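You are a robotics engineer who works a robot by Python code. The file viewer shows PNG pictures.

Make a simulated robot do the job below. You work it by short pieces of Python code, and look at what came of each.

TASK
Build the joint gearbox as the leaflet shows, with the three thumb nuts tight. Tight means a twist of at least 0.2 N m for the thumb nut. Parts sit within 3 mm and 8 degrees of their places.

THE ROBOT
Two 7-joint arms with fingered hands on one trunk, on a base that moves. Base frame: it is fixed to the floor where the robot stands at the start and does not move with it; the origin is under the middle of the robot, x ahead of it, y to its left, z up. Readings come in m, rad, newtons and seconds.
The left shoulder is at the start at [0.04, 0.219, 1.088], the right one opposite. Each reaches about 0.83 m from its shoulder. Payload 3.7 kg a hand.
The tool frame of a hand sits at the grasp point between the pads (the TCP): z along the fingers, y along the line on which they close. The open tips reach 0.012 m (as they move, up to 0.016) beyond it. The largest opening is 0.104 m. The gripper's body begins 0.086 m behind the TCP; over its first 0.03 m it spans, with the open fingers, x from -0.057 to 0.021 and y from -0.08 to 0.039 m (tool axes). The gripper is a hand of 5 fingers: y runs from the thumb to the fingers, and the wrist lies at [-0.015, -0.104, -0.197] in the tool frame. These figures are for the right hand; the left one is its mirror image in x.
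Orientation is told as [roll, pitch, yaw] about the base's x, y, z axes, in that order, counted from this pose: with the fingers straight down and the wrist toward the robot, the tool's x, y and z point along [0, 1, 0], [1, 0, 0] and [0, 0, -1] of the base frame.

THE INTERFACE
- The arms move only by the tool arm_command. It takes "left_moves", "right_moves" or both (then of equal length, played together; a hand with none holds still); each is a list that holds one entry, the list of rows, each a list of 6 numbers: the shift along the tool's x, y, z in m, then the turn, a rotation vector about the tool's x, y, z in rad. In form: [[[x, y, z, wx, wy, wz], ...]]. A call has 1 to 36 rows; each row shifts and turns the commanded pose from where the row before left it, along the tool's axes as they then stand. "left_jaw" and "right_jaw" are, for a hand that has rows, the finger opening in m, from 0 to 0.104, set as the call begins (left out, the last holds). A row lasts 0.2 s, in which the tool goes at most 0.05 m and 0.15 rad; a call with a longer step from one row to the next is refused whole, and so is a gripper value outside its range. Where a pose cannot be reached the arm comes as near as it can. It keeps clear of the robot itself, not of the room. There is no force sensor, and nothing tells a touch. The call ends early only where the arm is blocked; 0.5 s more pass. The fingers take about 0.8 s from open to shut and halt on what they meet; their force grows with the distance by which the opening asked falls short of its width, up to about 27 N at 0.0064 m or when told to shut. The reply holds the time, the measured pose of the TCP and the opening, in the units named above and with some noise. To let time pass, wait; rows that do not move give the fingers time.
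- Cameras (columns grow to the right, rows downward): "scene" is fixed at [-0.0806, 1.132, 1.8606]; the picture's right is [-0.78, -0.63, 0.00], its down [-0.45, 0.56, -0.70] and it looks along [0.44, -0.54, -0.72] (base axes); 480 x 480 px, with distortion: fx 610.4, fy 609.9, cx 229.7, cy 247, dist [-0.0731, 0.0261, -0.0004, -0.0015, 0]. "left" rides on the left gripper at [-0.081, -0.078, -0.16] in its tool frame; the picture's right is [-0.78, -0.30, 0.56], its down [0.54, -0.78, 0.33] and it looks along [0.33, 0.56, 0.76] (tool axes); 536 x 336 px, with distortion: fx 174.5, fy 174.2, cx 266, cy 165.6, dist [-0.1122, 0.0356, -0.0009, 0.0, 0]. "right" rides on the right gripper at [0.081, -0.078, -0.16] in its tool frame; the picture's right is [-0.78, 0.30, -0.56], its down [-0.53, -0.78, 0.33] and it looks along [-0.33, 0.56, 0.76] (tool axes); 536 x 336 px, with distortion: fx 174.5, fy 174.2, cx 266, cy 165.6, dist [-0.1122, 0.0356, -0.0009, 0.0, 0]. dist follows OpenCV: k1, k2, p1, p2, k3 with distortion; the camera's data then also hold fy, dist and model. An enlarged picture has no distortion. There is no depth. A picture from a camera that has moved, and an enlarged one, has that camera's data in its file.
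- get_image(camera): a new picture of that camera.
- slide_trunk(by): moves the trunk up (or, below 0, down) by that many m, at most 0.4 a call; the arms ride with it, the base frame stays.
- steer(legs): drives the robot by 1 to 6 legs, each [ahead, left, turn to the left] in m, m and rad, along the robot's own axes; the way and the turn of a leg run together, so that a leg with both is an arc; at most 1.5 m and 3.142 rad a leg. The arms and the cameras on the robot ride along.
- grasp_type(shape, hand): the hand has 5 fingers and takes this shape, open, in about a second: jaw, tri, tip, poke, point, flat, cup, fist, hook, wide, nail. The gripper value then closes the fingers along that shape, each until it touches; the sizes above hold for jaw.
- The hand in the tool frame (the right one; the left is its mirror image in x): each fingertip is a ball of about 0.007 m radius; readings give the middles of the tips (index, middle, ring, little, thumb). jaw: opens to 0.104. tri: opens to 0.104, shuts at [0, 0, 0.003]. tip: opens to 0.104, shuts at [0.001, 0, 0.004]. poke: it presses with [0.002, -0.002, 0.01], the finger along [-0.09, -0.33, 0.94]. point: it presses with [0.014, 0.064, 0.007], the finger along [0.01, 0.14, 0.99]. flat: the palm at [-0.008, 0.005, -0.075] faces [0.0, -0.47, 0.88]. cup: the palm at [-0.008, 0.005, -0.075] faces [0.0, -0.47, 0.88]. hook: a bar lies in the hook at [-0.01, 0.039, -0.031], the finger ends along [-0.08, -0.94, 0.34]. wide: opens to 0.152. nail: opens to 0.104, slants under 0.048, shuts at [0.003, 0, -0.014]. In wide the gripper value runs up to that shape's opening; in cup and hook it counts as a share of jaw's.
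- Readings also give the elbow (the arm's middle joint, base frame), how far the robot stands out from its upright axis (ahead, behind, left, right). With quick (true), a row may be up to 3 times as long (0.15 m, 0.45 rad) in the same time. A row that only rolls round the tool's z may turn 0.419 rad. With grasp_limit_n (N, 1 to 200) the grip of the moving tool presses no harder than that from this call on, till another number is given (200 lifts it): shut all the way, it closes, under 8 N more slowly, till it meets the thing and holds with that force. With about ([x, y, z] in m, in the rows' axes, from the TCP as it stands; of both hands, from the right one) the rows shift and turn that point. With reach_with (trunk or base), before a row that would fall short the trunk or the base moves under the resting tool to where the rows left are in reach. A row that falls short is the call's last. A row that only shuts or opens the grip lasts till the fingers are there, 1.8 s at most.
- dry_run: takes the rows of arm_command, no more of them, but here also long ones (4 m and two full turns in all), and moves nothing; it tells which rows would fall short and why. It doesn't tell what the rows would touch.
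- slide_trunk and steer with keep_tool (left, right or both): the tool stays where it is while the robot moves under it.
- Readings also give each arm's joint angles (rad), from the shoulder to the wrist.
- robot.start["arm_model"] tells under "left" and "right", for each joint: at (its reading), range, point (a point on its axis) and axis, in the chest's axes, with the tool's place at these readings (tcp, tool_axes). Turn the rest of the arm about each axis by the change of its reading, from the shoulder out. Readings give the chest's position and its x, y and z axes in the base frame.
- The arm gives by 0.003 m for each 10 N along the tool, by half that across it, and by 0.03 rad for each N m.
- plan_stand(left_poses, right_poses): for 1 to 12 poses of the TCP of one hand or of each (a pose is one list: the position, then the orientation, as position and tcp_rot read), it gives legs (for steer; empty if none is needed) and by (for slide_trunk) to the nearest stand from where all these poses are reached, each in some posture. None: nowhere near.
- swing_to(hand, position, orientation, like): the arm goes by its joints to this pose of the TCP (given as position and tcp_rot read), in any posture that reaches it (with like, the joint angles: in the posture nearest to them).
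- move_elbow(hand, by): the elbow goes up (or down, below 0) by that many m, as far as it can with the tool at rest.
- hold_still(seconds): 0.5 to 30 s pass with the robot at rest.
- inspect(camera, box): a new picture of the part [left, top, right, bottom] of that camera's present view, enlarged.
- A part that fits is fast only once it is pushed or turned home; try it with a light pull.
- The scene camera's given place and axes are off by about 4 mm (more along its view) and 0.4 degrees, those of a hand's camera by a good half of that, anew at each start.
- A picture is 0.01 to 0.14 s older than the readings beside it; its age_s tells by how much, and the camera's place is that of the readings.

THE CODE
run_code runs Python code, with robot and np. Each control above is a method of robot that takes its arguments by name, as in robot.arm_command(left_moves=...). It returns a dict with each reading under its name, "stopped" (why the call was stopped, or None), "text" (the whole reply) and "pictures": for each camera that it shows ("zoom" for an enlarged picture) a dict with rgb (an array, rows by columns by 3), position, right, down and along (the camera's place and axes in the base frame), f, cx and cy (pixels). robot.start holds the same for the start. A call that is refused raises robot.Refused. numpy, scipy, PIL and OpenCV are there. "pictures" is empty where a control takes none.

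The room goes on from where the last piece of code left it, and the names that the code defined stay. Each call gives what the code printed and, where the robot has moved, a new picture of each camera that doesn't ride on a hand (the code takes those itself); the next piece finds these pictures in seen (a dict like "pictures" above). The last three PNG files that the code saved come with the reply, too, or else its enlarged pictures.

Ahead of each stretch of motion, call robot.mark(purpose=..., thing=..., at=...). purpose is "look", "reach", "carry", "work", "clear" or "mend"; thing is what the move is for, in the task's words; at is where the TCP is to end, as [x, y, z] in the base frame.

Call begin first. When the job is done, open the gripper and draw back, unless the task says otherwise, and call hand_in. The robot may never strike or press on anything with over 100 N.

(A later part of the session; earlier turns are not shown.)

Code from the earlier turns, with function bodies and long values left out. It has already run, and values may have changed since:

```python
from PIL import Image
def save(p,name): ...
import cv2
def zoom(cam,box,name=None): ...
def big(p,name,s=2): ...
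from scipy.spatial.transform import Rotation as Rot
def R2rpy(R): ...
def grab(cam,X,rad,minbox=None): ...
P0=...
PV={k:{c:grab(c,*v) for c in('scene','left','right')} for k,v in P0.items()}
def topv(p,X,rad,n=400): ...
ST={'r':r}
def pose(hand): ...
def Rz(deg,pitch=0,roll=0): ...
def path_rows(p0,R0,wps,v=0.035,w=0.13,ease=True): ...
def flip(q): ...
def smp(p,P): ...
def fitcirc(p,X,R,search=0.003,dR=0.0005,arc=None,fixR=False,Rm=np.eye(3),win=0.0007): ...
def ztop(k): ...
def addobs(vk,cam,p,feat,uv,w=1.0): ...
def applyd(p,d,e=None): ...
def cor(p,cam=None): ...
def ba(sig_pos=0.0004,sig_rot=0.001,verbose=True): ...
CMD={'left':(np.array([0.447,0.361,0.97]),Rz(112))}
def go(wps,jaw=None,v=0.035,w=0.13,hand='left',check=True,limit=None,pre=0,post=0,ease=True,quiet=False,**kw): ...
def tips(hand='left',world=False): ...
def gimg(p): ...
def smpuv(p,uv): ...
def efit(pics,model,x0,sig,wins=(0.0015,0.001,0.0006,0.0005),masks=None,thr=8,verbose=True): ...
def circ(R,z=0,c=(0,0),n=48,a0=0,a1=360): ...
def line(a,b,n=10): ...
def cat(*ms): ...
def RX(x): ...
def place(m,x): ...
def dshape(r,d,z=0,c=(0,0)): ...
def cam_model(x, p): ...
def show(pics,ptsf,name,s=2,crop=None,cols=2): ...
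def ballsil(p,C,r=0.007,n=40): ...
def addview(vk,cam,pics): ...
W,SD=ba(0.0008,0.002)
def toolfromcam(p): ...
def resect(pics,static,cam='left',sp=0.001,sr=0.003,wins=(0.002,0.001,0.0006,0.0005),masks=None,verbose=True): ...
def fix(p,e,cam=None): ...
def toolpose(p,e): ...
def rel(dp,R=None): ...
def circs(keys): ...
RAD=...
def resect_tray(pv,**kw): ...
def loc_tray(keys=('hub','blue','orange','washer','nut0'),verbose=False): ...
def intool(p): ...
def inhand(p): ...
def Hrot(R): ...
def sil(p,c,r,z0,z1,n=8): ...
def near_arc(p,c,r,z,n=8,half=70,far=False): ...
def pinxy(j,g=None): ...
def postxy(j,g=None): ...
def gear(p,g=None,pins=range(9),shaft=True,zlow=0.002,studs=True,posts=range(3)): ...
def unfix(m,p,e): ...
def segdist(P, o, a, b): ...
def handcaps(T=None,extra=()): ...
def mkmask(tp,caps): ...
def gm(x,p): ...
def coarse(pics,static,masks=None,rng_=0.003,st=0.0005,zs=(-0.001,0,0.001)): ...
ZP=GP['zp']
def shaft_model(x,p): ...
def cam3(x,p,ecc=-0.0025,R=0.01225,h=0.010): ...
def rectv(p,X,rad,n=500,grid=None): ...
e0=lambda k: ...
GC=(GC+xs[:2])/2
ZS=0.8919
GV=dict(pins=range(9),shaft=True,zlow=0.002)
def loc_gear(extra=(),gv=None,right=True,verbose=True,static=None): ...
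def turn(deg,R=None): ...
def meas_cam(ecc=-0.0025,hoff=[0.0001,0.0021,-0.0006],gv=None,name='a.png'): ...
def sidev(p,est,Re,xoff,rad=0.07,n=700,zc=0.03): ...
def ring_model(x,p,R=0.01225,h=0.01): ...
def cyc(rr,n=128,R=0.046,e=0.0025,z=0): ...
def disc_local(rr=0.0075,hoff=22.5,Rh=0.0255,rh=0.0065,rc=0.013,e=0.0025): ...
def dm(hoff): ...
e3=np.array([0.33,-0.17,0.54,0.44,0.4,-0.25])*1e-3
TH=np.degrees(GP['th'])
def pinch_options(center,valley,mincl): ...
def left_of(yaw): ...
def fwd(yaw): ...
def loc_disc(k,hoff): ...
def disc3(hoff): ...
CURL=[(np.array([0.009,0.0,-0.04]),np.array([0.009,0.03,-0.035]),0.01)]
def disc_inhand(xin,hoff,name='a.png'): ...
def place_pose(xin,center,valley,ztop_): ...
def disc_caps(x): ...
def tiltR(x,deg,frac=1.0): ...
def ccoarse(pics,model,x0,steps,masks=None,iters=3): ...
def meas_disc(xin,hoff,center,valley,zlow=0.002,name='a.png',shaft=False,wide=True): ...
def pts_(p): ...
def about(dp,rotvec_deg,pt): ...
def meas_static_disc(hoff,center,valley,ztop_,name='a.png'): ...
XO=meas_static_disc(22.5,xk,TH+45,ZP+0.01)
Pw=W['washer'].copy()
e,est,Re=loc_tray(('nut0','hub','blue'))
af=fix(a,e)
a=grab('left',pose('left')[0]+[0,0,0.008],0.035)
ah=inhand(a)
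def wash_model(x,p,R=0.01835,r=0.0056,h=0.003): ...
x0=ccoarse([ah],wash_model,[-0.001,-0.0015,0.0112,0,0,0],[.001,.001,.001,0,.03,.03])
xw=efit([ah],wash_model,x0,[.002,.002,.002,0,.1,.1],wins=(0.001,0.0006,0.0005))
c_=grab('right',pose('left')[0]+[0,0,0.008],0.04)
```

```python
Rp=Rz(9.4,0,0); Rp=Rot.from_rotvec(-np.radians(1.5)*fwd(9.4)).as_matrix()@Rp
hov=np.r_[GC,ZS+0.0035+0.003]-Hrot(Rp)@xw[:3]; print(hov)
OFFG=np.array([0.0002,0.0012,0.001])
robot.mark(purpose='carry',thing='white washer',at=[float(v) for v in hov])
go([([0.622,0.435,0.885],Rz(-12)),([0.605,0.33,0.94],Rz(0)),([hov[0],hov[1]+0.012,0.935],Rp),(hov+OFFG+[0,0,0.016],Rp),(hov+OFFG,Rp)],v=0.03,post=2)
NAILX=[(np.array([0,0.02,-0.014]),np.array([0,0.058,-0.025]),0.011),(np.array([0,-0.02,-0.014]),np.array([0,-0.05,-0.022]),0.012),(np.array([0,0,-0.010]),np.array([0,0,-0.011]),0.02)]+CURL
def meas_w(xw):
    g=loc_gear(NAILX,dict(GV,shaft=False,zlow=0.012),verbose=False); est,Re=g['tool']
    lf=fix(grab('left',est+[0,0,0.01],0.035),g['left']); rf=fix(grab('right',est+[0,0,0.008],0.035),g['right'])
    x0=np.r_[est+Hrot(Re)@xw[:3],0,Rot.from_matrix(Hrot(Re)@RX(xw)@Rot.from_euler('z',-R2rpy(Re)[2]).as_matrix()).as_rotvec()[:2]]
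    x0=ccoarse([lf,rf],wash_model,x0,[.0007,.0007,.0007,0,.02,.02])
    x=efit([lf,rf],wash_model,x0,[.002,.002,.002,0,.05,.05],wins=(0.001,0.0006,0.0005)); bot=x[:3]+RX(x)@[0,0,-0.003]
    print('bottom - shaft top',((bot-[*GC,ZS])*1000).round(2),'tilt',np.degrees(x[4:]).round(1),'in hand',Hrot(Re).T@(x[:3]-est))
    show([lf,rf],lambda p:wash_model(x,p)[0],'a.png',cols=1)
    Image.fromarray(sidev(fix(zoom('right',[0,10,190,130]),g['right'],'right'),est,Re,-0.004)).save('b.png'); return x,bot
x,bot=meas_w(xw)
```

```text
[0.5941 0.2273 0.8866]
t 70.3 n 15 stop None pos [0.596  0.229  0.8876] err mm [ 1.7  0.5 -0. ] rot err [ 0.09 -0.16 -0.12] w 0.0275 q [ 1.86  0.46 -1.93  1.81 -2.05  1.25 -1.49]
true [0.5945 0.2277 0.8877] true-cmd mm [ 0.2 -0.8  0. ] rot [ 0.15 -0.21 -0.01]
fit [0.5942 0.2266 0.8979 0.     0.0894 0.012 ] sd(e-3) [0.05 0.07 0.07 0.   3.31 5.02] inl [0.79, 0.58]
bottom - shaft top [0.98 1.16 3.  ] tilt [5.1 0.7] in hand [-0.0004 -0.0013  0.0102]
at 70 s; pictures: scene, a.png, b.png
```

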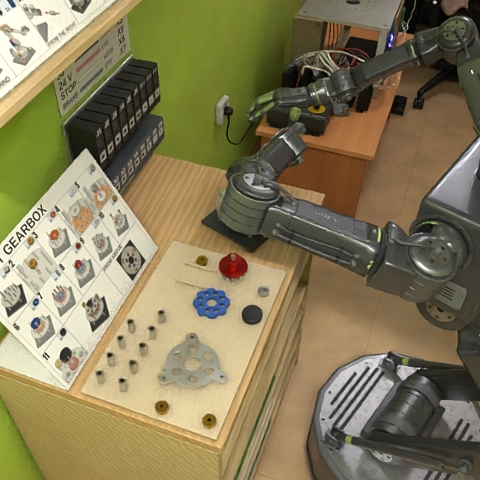

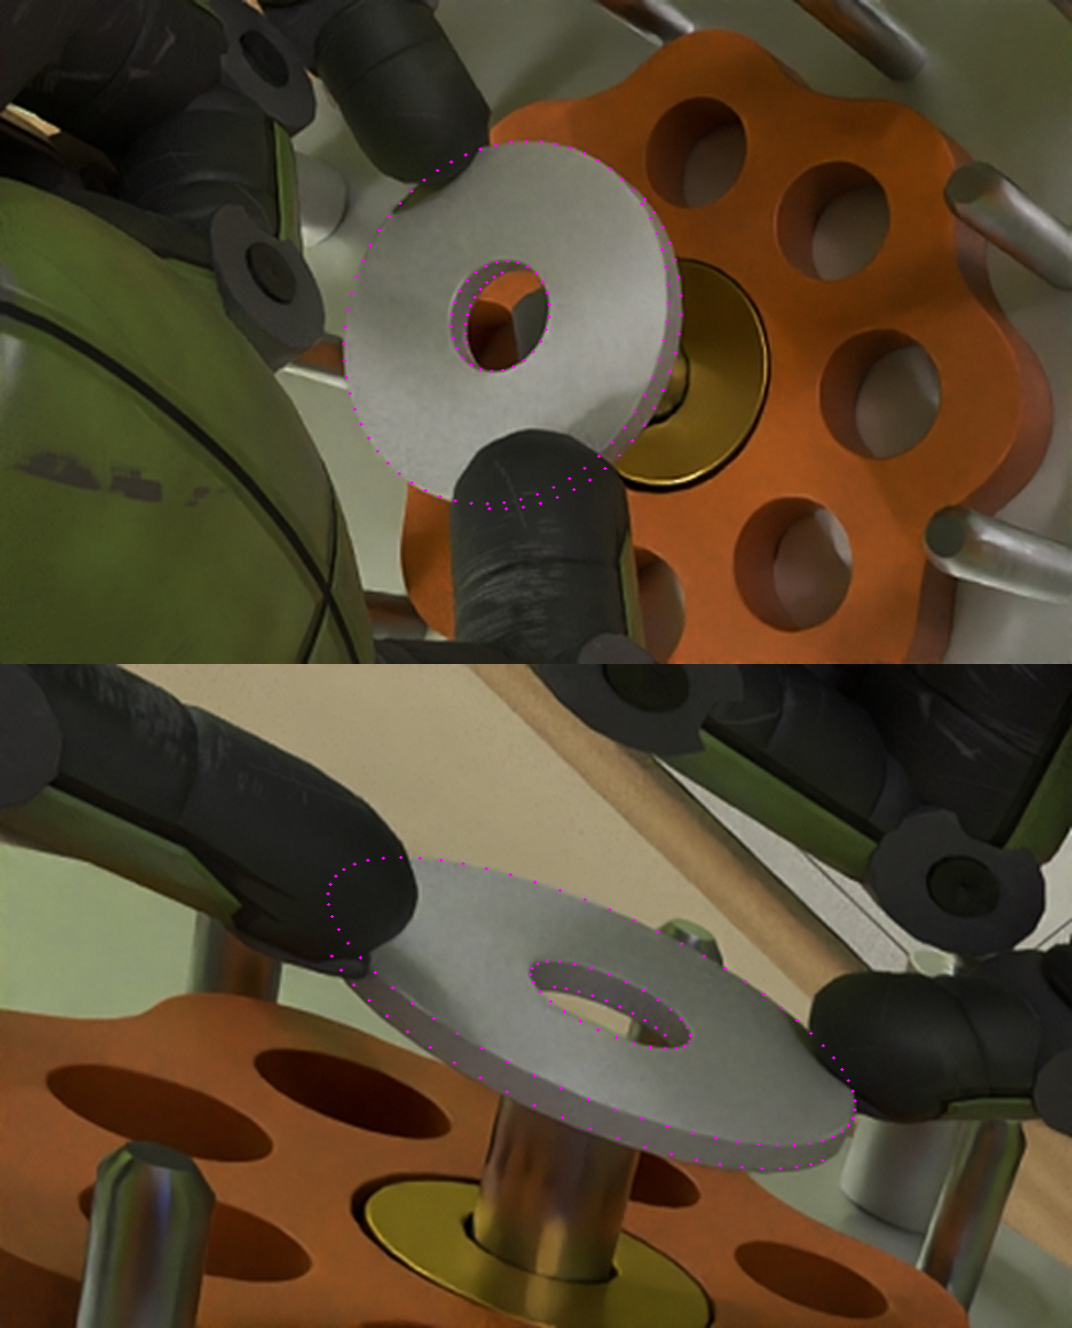

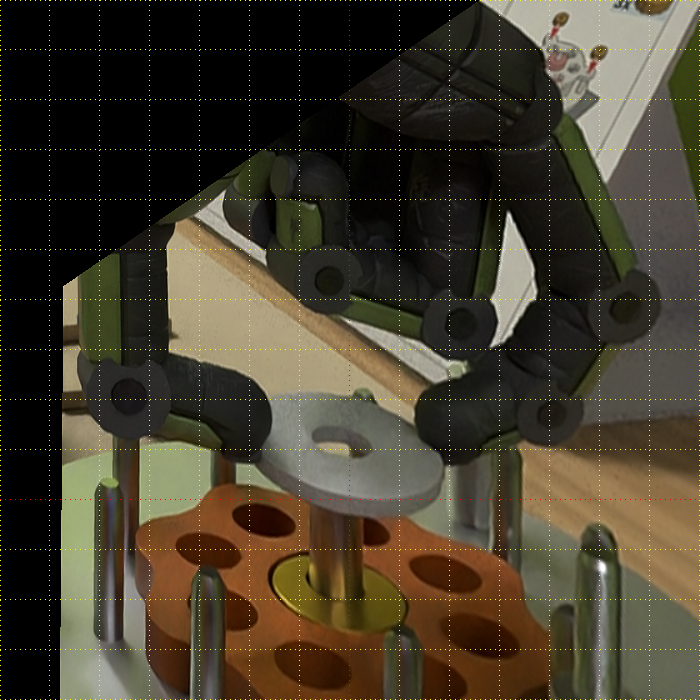

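```python
est,Re=loc_gear(NAILX,dict(GV,shaft=False,zlow=0.012),verbose=False,right=False)['tool']
xw=np.r_[Hrot(Re).T@(x[:3]-est),0,np.radians(6.6),0]
go([about([-0.0009,-0.0012,-0.0013],[-4.0,-0.6,0],bot)],v=0.003,post=1)
x,bot=meas_w(xw)
```

```text
true [0.5945 0.2277 0.8876] true-cmd mm [ 0.2 -0.8  0. ] rot [ 0.14 -0.22 -0.01]
t 71.0 n 2 stop None pos [0.5933 0.2274 0.8874] err mm [-0.2  0.6  1.1] rot err [ 0.01 -0.12 -0.17] w 0.0275 q [ 1.84  0.5  -1.91  1.84 -2.07  1.21 -1.46]
true [0.5929 0.2267 0.8868] true-cmd mm [-0.6 -0.1  0.5] rot [ 0.16 -0.06 -0.02]
fit [0.5924 0.2262 0.8972 0.     0.0233 0.0009] sd(e-3) [0.05 0.06 0.06 0.   3.07 4.83] inl [0.78, 0.64]
bottom - shaft top [-0.76  0.6   2.34] tilt [1.3 0.1] in hand [-0.0005 -0.0014  0.0104]
at 71 s; pictures: scene, a.png, b.png
```

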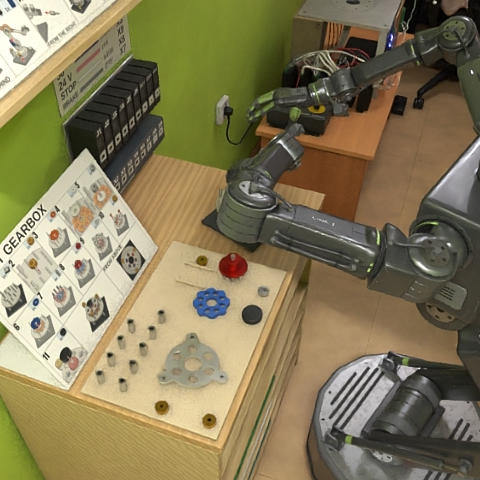

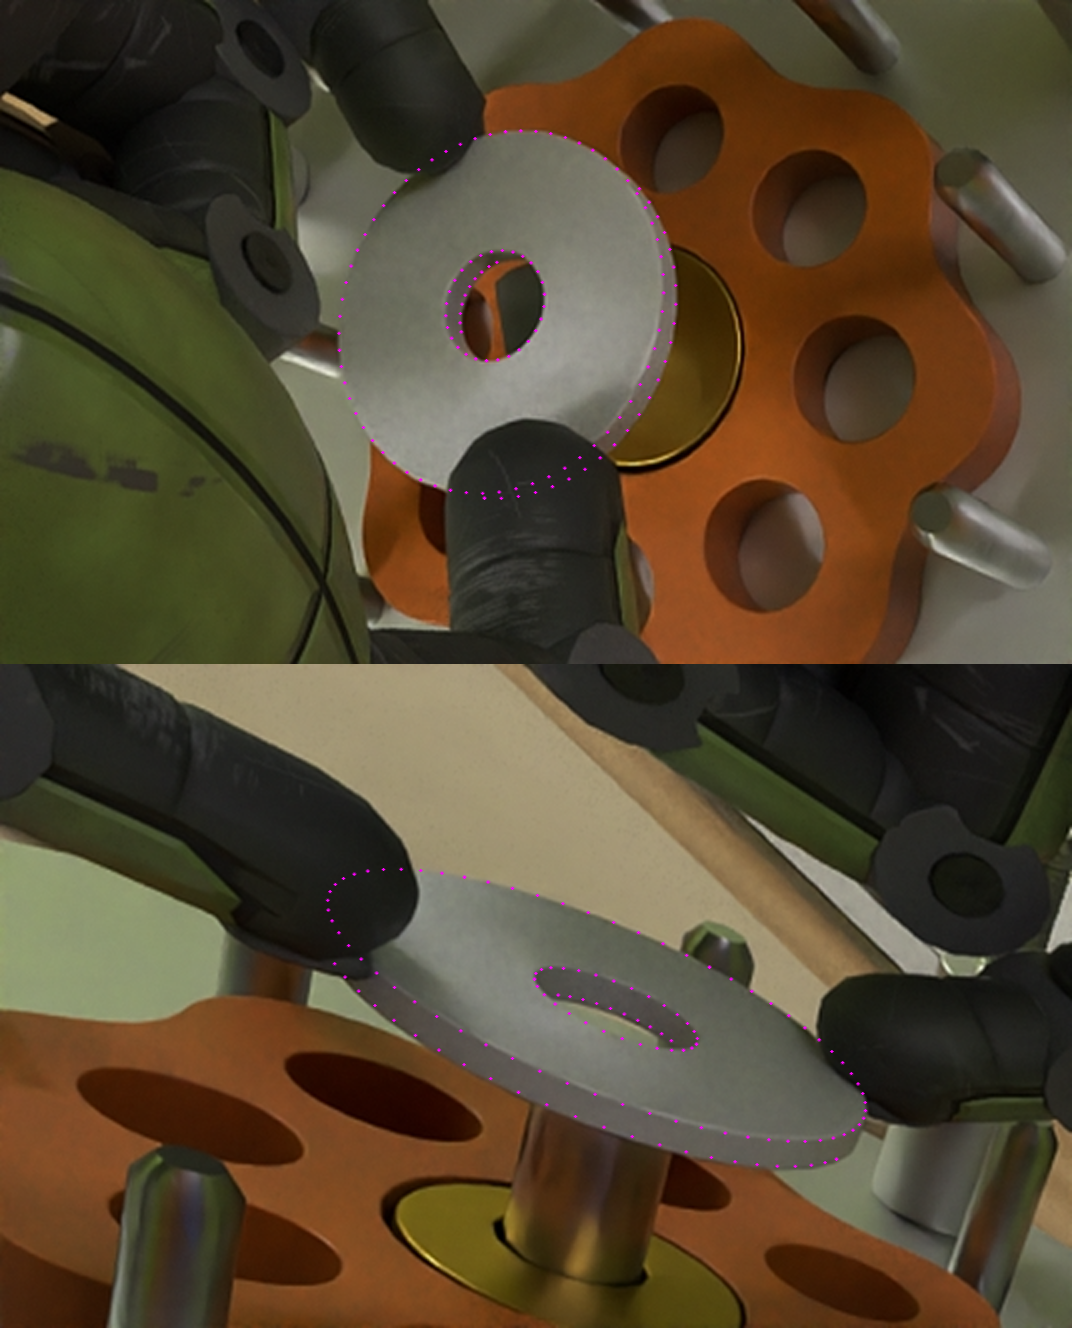

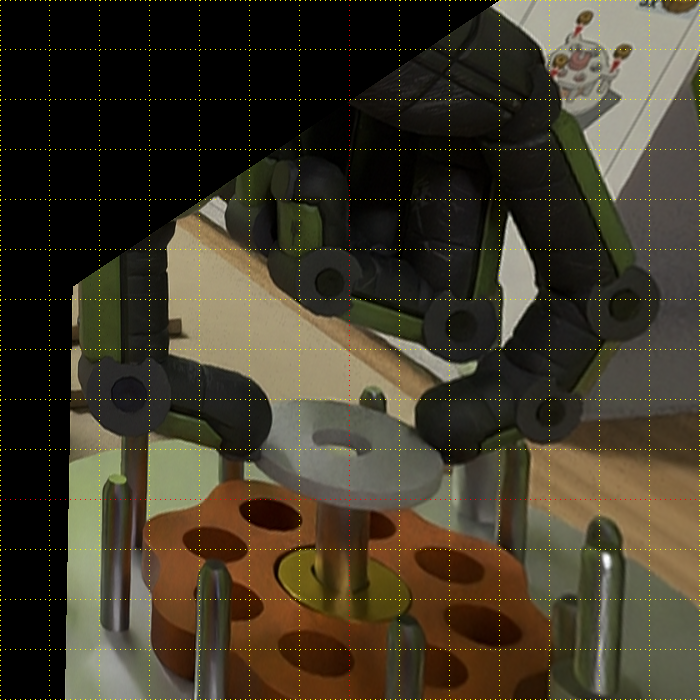

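```python
go([rel([0.0006,-0.0003,-0.0013])],v=0.003)
x,bot=meas_w(xw)
```

```text
t 71.5 n 1 stop None pos [0.5951 0.2271 0.8865] err mm [1.  0.6 1.5] rot err [ 0.01 -0.12 -0.17] w 0.0275 q [ 1.84  0.5  -1.91  1.83 -2.08  1.2  -1.46]
true [0.5941 0.2258 0.8853] true-cmd mm [-0.  -0.7  0.4] rot [ 0.15  0.02 -0.02]
fit [0.5937 0.2254 0.8957 0.     0.0242 0.006 ] sd(e-3) [0.05 0.06 0.06 0.   3.16 5.  ] inl [0.78, 0.62]
bottom - shaft top [ 0.46 -0.27  0.84] tilt [1.4 0.3] in hand [-0.0005 -0.0013  0.0103]
at 72 s; pictures: scene, a.png, b.png
```

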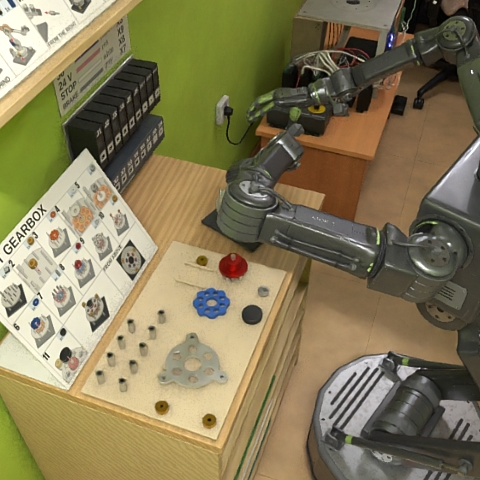

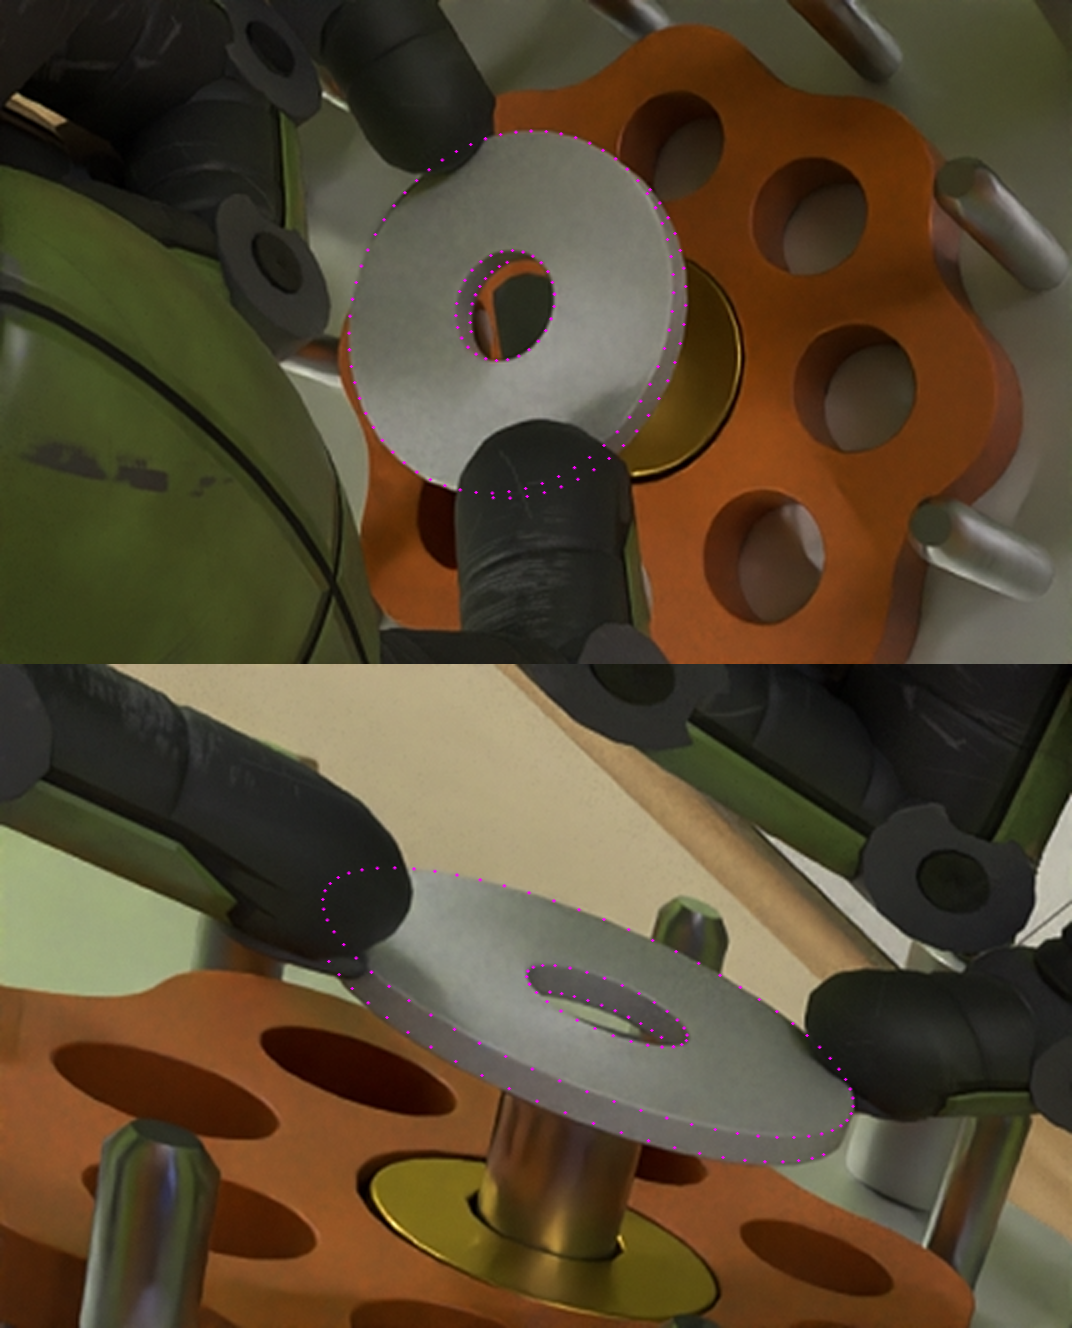

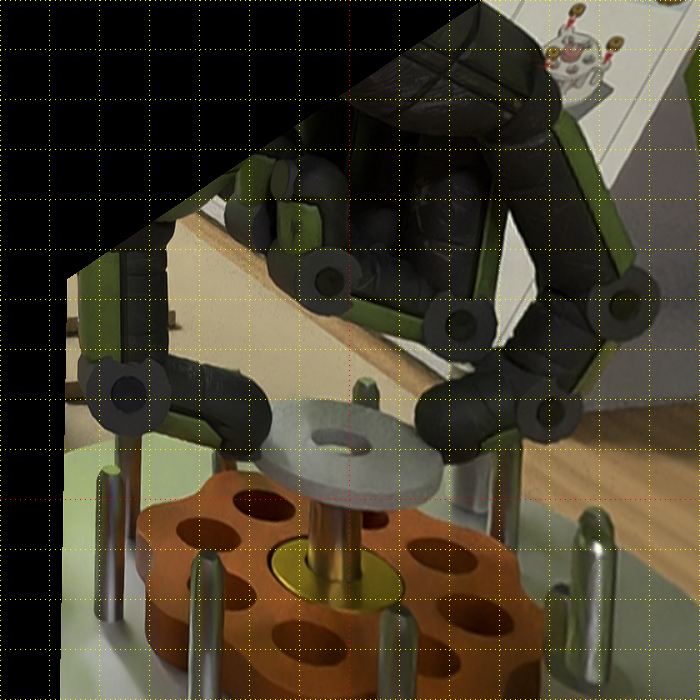

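```python
go([rel([-0.0002,0.0003,-0.0007]),rel([-0.0002,0.0004,-0.003])],v=0.001,ease=False)
x,bot=meas_w(xw)
```

```text
t 72.6 n 4 stop None pos [0.5938 0.2278 0.8825] err mm [-0.1  0.9  0.5] rot err [ 0.01 -0.12 -0.17] w 0.0275 q [ 1.83  0.5  -1.92  1.83 -2.08  1.2  -1.45]
true [0.5939 0.226  0.8825] true-cmd mm [-0.  -0.9  0.5] rot [ 0.11 -0.03 -0.04]
fit [0.5936 0.2257 0.8926 0.     0.0257 0.0053] sd(e-3) [0.05 0.07 0.07 0.   3.18 5.04] inl [0.81, 0.64]
bottom - shaft top [ 0.38  0.05 -2.27] tilt [1.5 0.3] in hand [-0.0003 -0.0012  0.01  ]
at 73 s; pictures: scene, a.png, b.png
```

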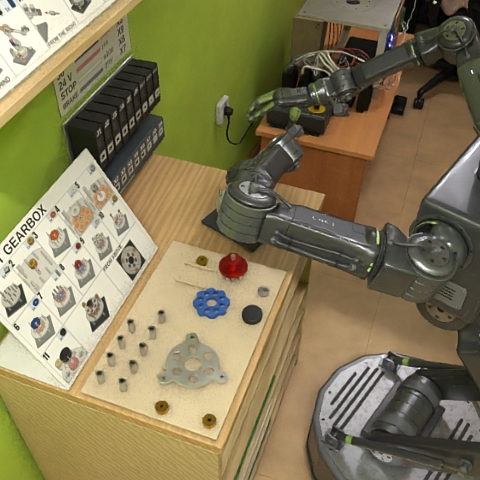

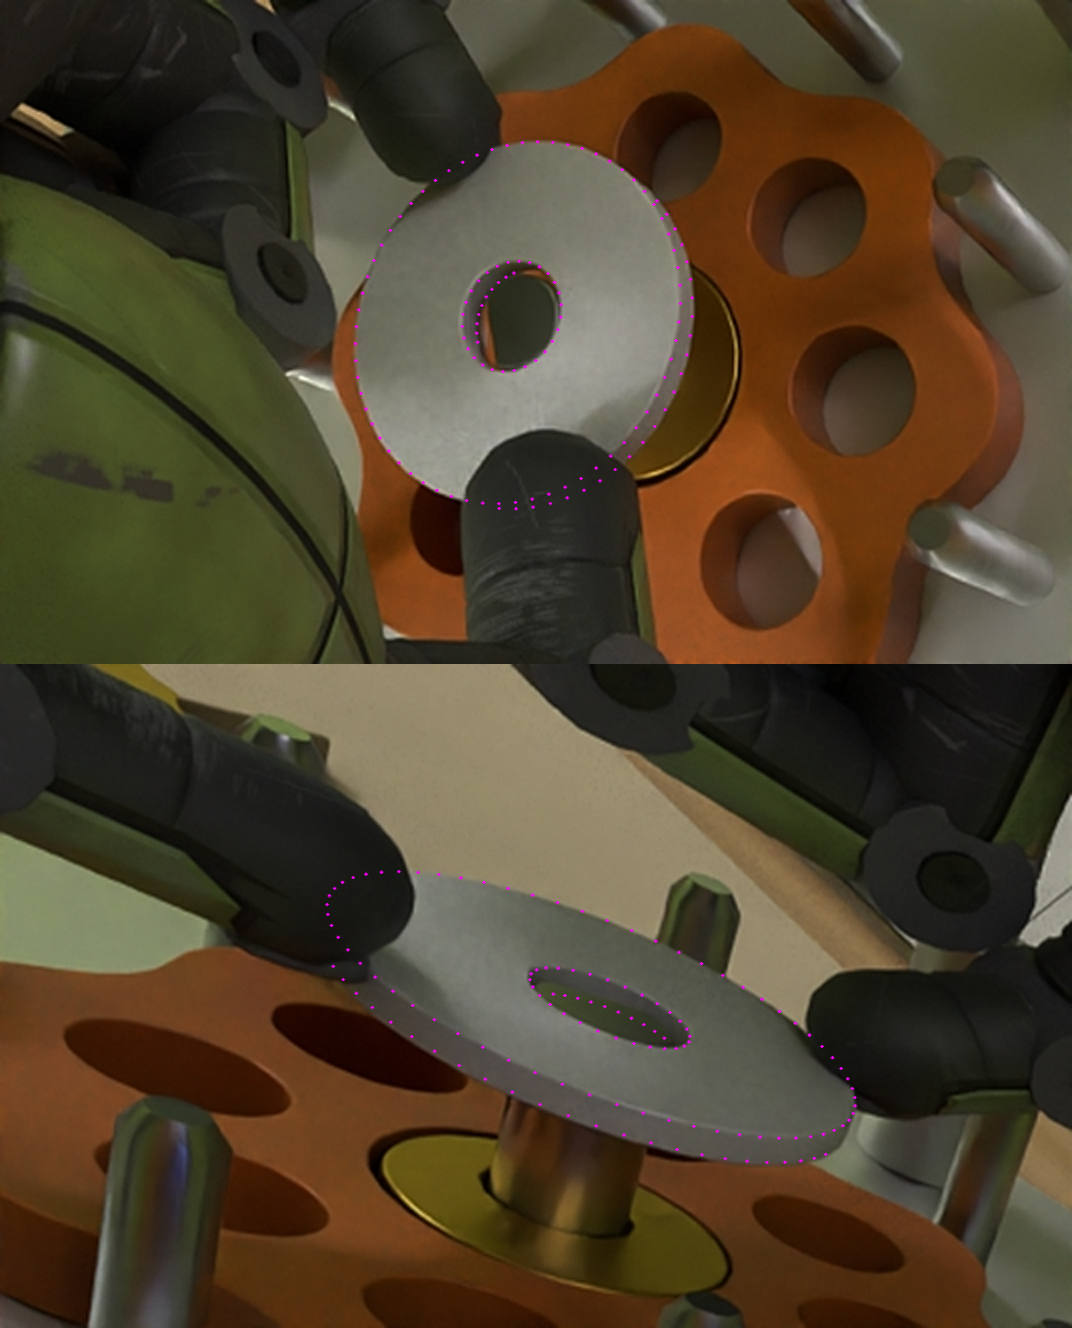

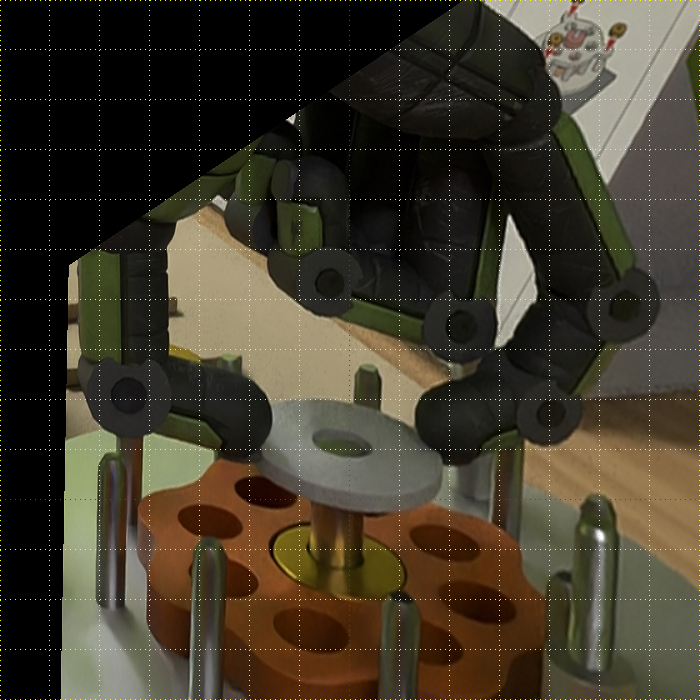

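```python
go([rel([-0.0002,0.0002,-0.0055])],v=0.003)
robot.mark(purpose='clear',thing='white washer',at=[0.585,0.245,0.955])
go([],jaw=0.044,post=1)
go([rel([0,0,0.035]),(np.array([0.585,0.245,0.955]),Rz(5))],v=0.025)
g=loc_gear(NAILX[:2]+CURL,dict(GV,shaft=True,zlow=0.014),verbose=False); est,Re=g['tool']
lf=fix(grab('left',[*GC,0.872],0.045),g['left']); rf=fix(grab('right',[GC[0]+0.005,GC[1],0.872],0.035),g['right'])
xww=efit([lf,rf],wash_model,[*GC,ZP+0.013,0,0,0],[.002,.002,.002,0,.05,.05]); print((xww[:3]-[*GC,ZP])*1000,np.degrees(xww[4:]))
XO=efit([lf,rf],disc3(22.5),XO,[.001,.001,.001,.03,.01,.01],wins=(0.001,0.0006,0.0005)); print((XO[:3]-[*GC,ZP])*1000,np.degrees(XO[3])-TH-45)
show([lf,rf],lambda p:wash_model(xww,p)[0],'a.png',cols=1)
```

```text
t 73.3 n 2 stop None pos [0.5949 0.2281 0.8784] err mm [1.2 1.  1.9] rot err [ 0.01 -0.12 -0.17] w 0.0275 q [ 1.82  0.5  -1.92  1.83 -2.1   1.2  -1.45]
t 74.6 n 1 stop None pos [0.595  0.2282 0.8786] err mm [1.3 1.1 2.1] rot err [ 0.01 -0.12 -0.17] w 0.0439 q [ 1.82  0.5  -1.92  1.83 -2.1   1.2  -1.45]
t 76.0 n 5 stop None pos [0.5866 0.2439 0.9565] err mm [ 1.6 -1.1  1.5] rot err [-0.1  -0.18 -0.19] w 0.044 q [ 1.99  0.53 -1.87  1.84 -1.9   1.28 -1.68]
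true [0.5853 0.2436 0.9549] true-cmd mm [ 0.3 -1.4 -0.1] rot [-0.14 -0.13 -0.04]
fit [ 0.5931  0.2262  0.8728  0.      0.0052 -0.0037] sd(e-3) [0.03 0.05 0.06 0.   3.22 3.49] inl [0.83, 0.65]
[-0.0475  0.4859 13.9876] [ 0.3002 -0.2141]
fit [ 0.5929  0.2241  0.8688 -0.7872  0.0006 -0.0028] sd(e-3) [0.02 0.03 0.04 0.99 0.99 1.28] inl [0.84, 0.6]
[-0.2554 -1.6557 10.0053] 0.5199004479397402
at 76 s; pictures: scene, a.png
```

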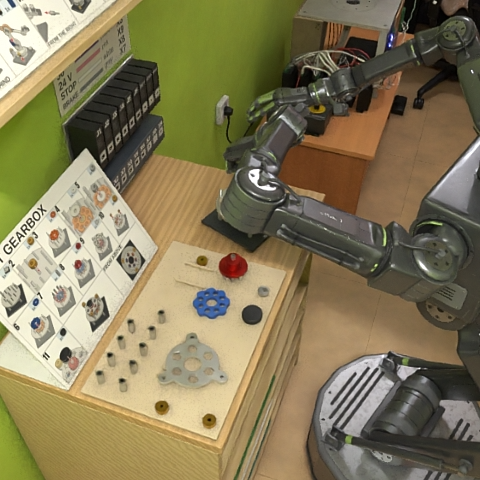

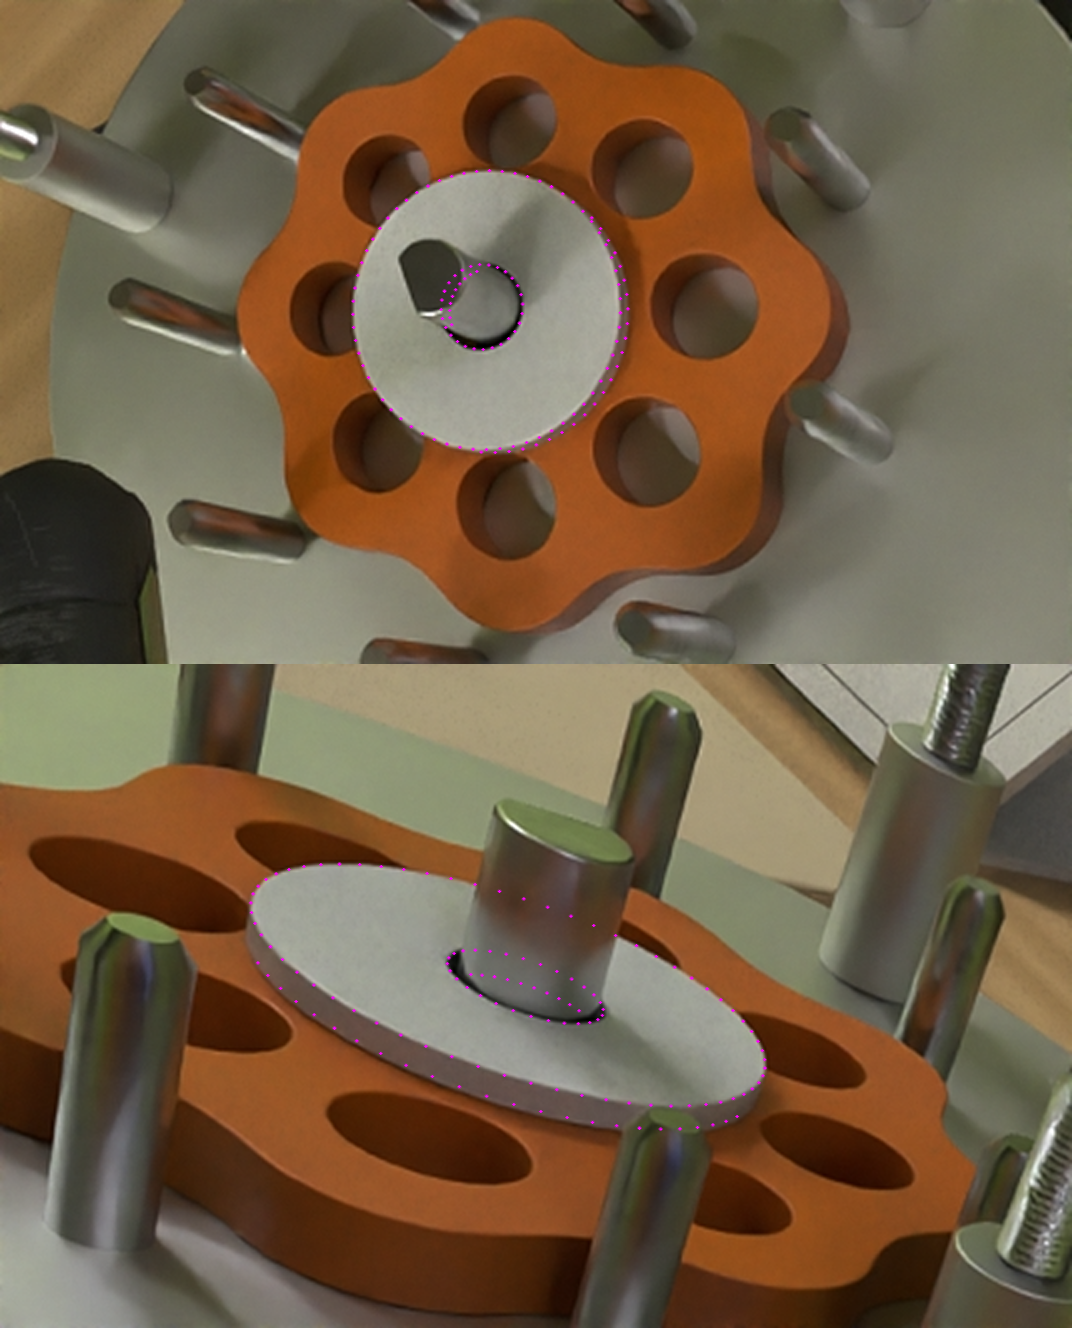

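```python
al=np.radians(55); Ps=W['steel']
xs_=efit([cor(PV['steel']['scene']),fix(PV['steel']['l3'],e3)],cam_model,[*(Ps-0.0025*np.array([np.cos(al),np.sin(al),0])),al,0,0,0.0025,0.01225,0.0054,0.0035],[.001,.001,.001,.1,0,0,.0005,.0005,.0005,.0005]); print(np.degrees(xs_[3]))
ys=-12
robot.mark(purpose='reach',thing='steel cam',at=[float(Ps[0]),float(Ps[1]),0.819])
r=robot.grasp_type(shape='tri',hand='left'); ST['r']=r
go([([0.47,0.35,0.94],Rz(-6)),([Ps[0]+0.004,Ps[1]-0.002,0.89],Rz(ys)),([Ps[0],Ps[1]+0.001,0.845],Rz(ys))],jaw=0.034,v=0.035,post=1); print(tips())
save(robot.get_image(camera='left')['pictures']['left'],'b.png')
e,est,Re=loc_tray(('hub','nut0','knob'),verbose=True)
a=grab('left',Ps,0.035); af=fix(a,e); print(fitcirc(af,Ps,0.01225))
show([af],lambda p:np.vstack([circs(['steel'])[0],ballsil(p,(est+tips()@Re.T)[[0,1,4]])]),'a.png')
```

```text
fit [0.4122 0.3953 0.8191 0.9377 0.     0.     0.0025 0.0122 0.0055 0.0036] sd(e-3) [ 0.08  0.09  0.08 25.93  0.    0.    0.12  0.04  0.07  0.13] inl [0.81, 1.0]
53.72678429410224
NOT RUN: left hand would fall short: row 8 (row 8: joint 4 at its end (1 is at the shoulder); short by 0.009 m and 0.017 rad; the last pose is in reach with the trunk moved by 0.05 m; with reach_with the robot looks for a place from which the rows are in reach)
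left fingertips at the last pose, as now bent (base frame): [[0.469, 0.379, 0.843], [0.472, 0.396, 0.842], [0.412, 0.425, 0.902], [0.414, 0.437, 0.908], [0.357, 0.41, 0.844]]
Traceback (most recent call last):
  File "code73", line 6, in <module>
    go([([0.47,0.35,0.94],Rz(-6)),([Ps[0]+0.004,Ps[1]-0.002,0.89],Rz(ys)),([Ps[0],Ps[1]+0.001,0.845],Rz(ys))],jaw=0.034,v=0.035,post=1); print(tips())
    ~~^^^^^^^^^^^^^^^^^^^^^^^^^^^^^^^^^^^^^^^^^^^^^^^^^^^^^^^^^^^^^^^^^^^^^^^^^^^^^^^^^^^^^^^^^^^^^^^^^^^^^^^^^^^^^^^^^^^^^^^^^^^^^^^^^
  File "code26", line 8, in go
    if 'every row' not in d['text']: print('NOT RUN:',d['text']); raise RuntimeError('reach')
                                                                  ^^^^^^^^^^^^^^^^^^^^^^^^^^^
RuntimeError: reach
at 77 s; pictures: scene
```

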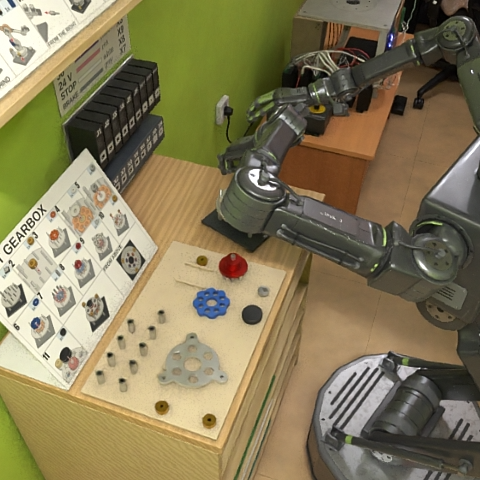

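```python
def tryp(wps,v=0.035):
    p0,R0c=CMD['left']; rows=path_rows(p0,R0c,wps,v); t=robot.dry_run(left_moves=[rows[:36]])['text']; return t.split('\n')[0][:200]
for ys in(-45,-35,-25,20,30,40):
    print(ys,tryp([([0.47,0.35,0.93],Rz(ys*0.7)),([Ps[0]+0.006,Ps[1]-0.002,0.875],Rz(ys)),([Ps[0],Ps[1],0.819],Rz(ys))]))
```

```text
-45 every row is in reach
-35 every row is in reach
-25 every row is in reach
20 left hand would fall short: row 7, 8 (row 7: joint 4 at its end (1 is at the shoulder); short by 0.004 m and 0.0 rad; the last pose is in reach with the trunk moved by 0.05 m; with reach_with the robo
30 left hand would fall short: row 8 (row 8: joint 4 at its end (1 is at the shoulder); short by 0.023 m and 0.035 rad; the last pose is in reach with the trunk moved by 0.05 m; with reach_with the robot
40 every row is in reach
at 77 s; pictures: scene
```

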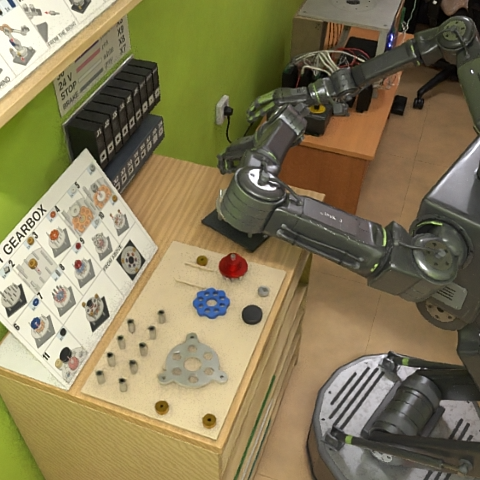

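```python
ys=-35
go([([0.47,0.35,0.93],Rz(ys*0.7)),([Ps[0]+0.006,Ps[1]-0.002,0.875],Rz(ys)),([Ps[0],Ps[1]+0.001,0.843],Rz(ys))],jaw=0.034,v=0.035,post=1); print(tips())
save(robot.get_image(camera='left')['pictures']['left'],'b.png')
e,est,Re=loc_tray(('hub','nut0','blue'),verbose=True)
a=grab('left',Ps,0.035); af=fix(a,e); print(fitcirc(af,Ps,0.01225))
show([af],lambda p:np.vstack([circs(['steel'])[0],ballsil(p,(est+tips()@Re.T)[[0,1,4]])]),'a.png')
```

```text
t 80.2 n 11 stop None pos [0.4159 0.3984 0.8454] err mm [2.4 0.  2.4] rot err [-0.11  0.15  0.11] w 0.0332 q [ 1.85  1.48 -2.05  2.4  -1.96  0.81 -2.71]
[[-0.0088  0.0245  0.0042]
 [ 0.0086  0.0244  0.0042]
 [ 0.0254 -0.0073 -0.0555]
 [ 0.0367 -0.0081 -0.0623]
 [ 0.0003 -0.0242  0.0029]]
fit [-0.0011  0.0001 -0.0004  0.0019  0.0012  0.0005] sd(e-3) [0.43 0.56 0.57 1.71 1.7  1.68] inl [0.12, 0.19, 0.64]
true [0.4158 0.3987 0.8432] true-cmd mm [2.3 0.3 0.2] rot [-0.11  0.17  0.22]
(array([0.4142, 0.3975, 0.8188]), np.float64(0.012148703490708063), 0.8194444444444444)
at 80 s; pictures: scene, b.png, a.png
```

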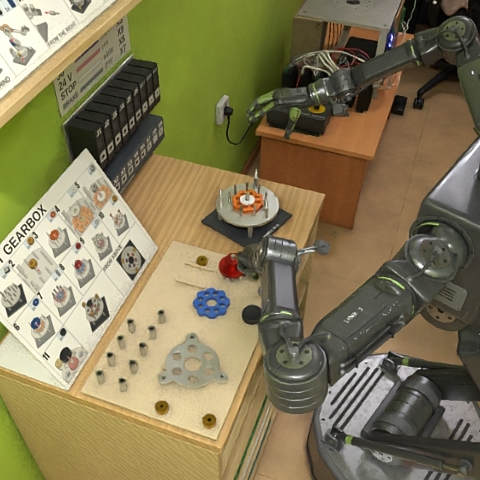

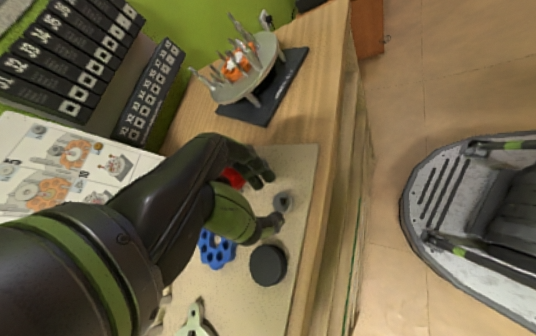

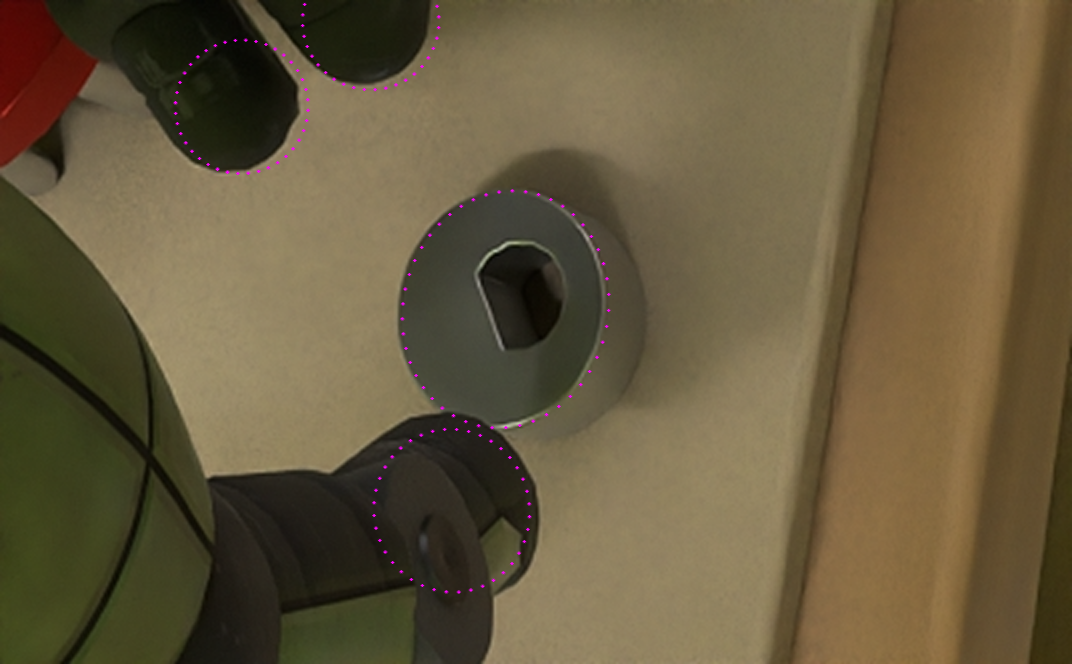

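```python
RAD['knob']=0.0215
o=fitcirc(cor(PV['knob']['scene']),W['knob'],0.0215,search=0.001); print(o,W['knob'])
def loc_tray(keys,verbose=False):
    pv={k:grab('left',W[k],P0[k][1]) for k in keys}; mk=mkmask(pose('left'),handcaps())
    e=resect_tray(pv,verbose=verbose,masks=mk); est,Re=toolpose(pv[keys[0]],e)
    print('true',est.round(4),'true-cmd mm',((est-CMD['left'][0])*1000).round(1),'rot',np.degrees(Rot.from_matrix(Re@CMD['left'][1].T).as_rotvec()).round(2)); return e,est,Re
e,est,Re=loc_tray(('steel','knob','blue'),verbose=True)
tgt=np.r_[Ps[:2],0.8188]; off=np.array([0.0012,-0.0005,-0.0003])
go([(tgt-off,Rz(ys))],v=0.01,post=1)
e,est,Re=loc_tray(('steel','knob','blue'),verbose=True); print('cam in hand',Hrot(Re).T@(Ps-est))
a=grab('left',Ps,0.035); af=fix(a,e)
show([af],lambda p:np.vstack([circs(['steel'])[0],ballsil(p,(est+tips()@Re.T)[[0,1,4]])]),'a.png')
```

```text
(array([0.3918, 0.467 , 0.8241]), np.float64(0.02184345070226859), 0.7638888888888888) [0.3917 0.4669 0.8241]
fit [-0.0015  0.0001 -0.0005  0.0027  0.0022 -0.0026] sd(e-3) [0.46 0.48 0.4  2.07 2.31 1.51] inl [0.67, 0.69, 0.01]
true [0.4153 0.3985 0.843 ] true-cmd mm [1.8 0.1 0. ] rot [-0.06  0.23  0.05]
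t 81.3 n 5 stop None pos [0.4121 0.397  0.8204] err mm [-0.2 -0.9  1.3] rot err [-0.17  0.05  0.11] w 0.0334 q [ 1.78  1.47 -2.08  2.39 -2.07  0.75 -2.66]
fit [ 0.0004 -0.0002  0.0001  0.0038  0.0006 -0.0044] sd(e-3) [0.42 0.45 0.35 2.06 2.32 1.76] inl [0.77, 0.65, 0.0]
true [0.4133 0.3973 0.8187] true-cmd mm [ 1.  -0.5 -0.4] rot [-0.13  0.11  0.03]
cam in hand [0.0001 0.0001 0.0001]
at 81 s; pictures: scene, a.png
```

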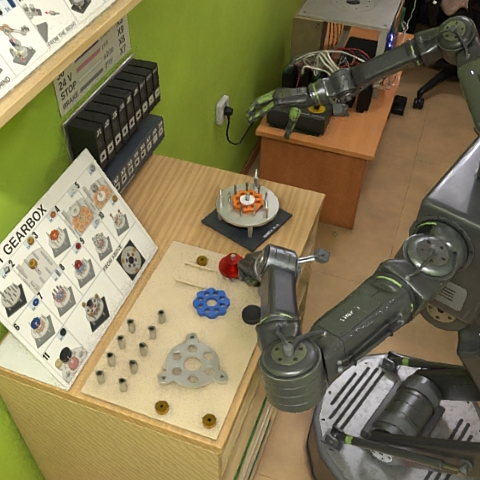

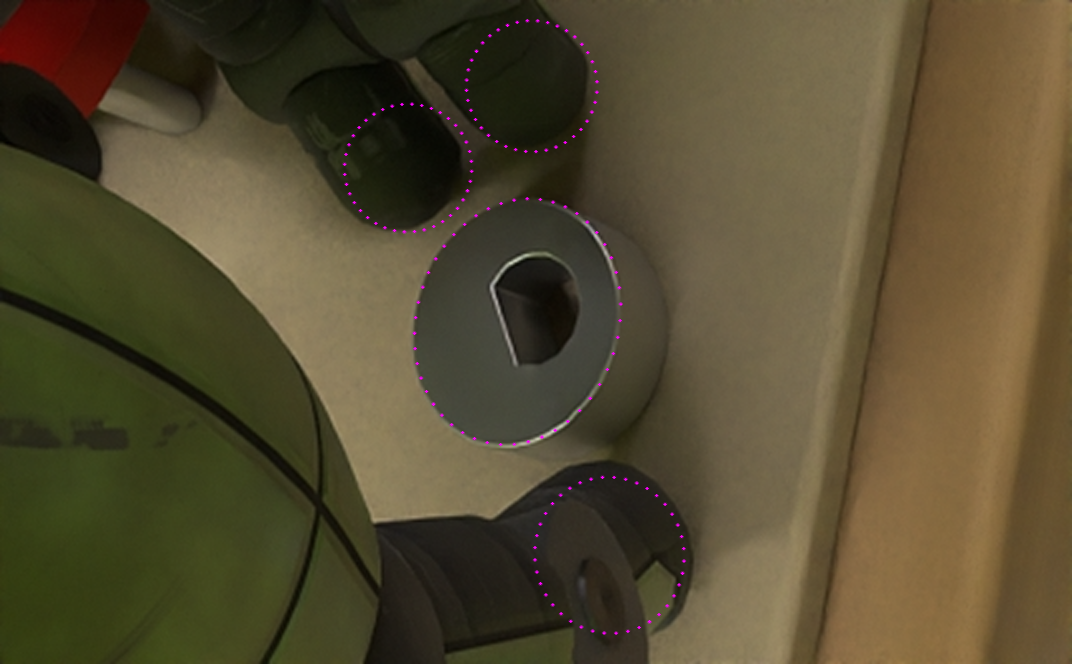

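```python
go([],jaw=0.0,limit=7,post=1); print(tips()[[0,1,4]])
robot.mark(purpose='carry',thing='steel cam',at=[0.593,0.228,0.883])
go([rel([0,0,0.018])],v=0.007)
a=grab('left',pose('left')[0],0.03); ah=inhand(a); al=np.radians(53.7+35)
xh=efit([ah],lambda x,p:cam3(x,p,0.0025),[-0.0025*np.cos(al),-0.0025*np.sin(al),0,al,0,0],[.001,.001,.0003,.1,.01,.01]); print(np.degrees(xh[3]))
show([ah],lambda p:cam3(xh,p,0.0025)[0],'a.png',crop=220)
im=cv2.normalize(topv(ah,xh[:3],0.009,500),None,0,255,cv2.NORM_MINMAX)
for x_ in(125,150,175): im[::6,x_]=(255,0,255)
Image.fromarray(im).save('b.png')
```

```text
t 82.4 n 1 stop None pos [0.4117 0.397  0.82  ] err mm [-0.6 -0.9  0.9] rot err [-0.11  0.15  0.11] w 0.0177 q [ 1.78  1.47 -2.08  2.39 -2.07  0.75 -2.66]
[[-0.0091  0.0138  0.003 ]
 [ 0.0096  0.0159  0.0034]
 [-0.0004 -0.0184  0.0026]]
t 83.7 n 4 stop None pos [0.4121 0.3977 0.837 ] err mm [-0.2 -0.2 -0.1] rot err [-0.11  0.15  0.11] w 0.0167 q [ 1.82  1.48 -2.04  2.41 -2.    0.8  -2.69]
fit [-0.0002 -0.0019  0.0001  1.5078  0.0066 -0.0023] sd(e-3) [ 0.15  0.15  0.28 28.64  8.35  8.46] inl [0.63]
86.39082354435341
at 84 s; pictures: scene, a.png, b.png
```

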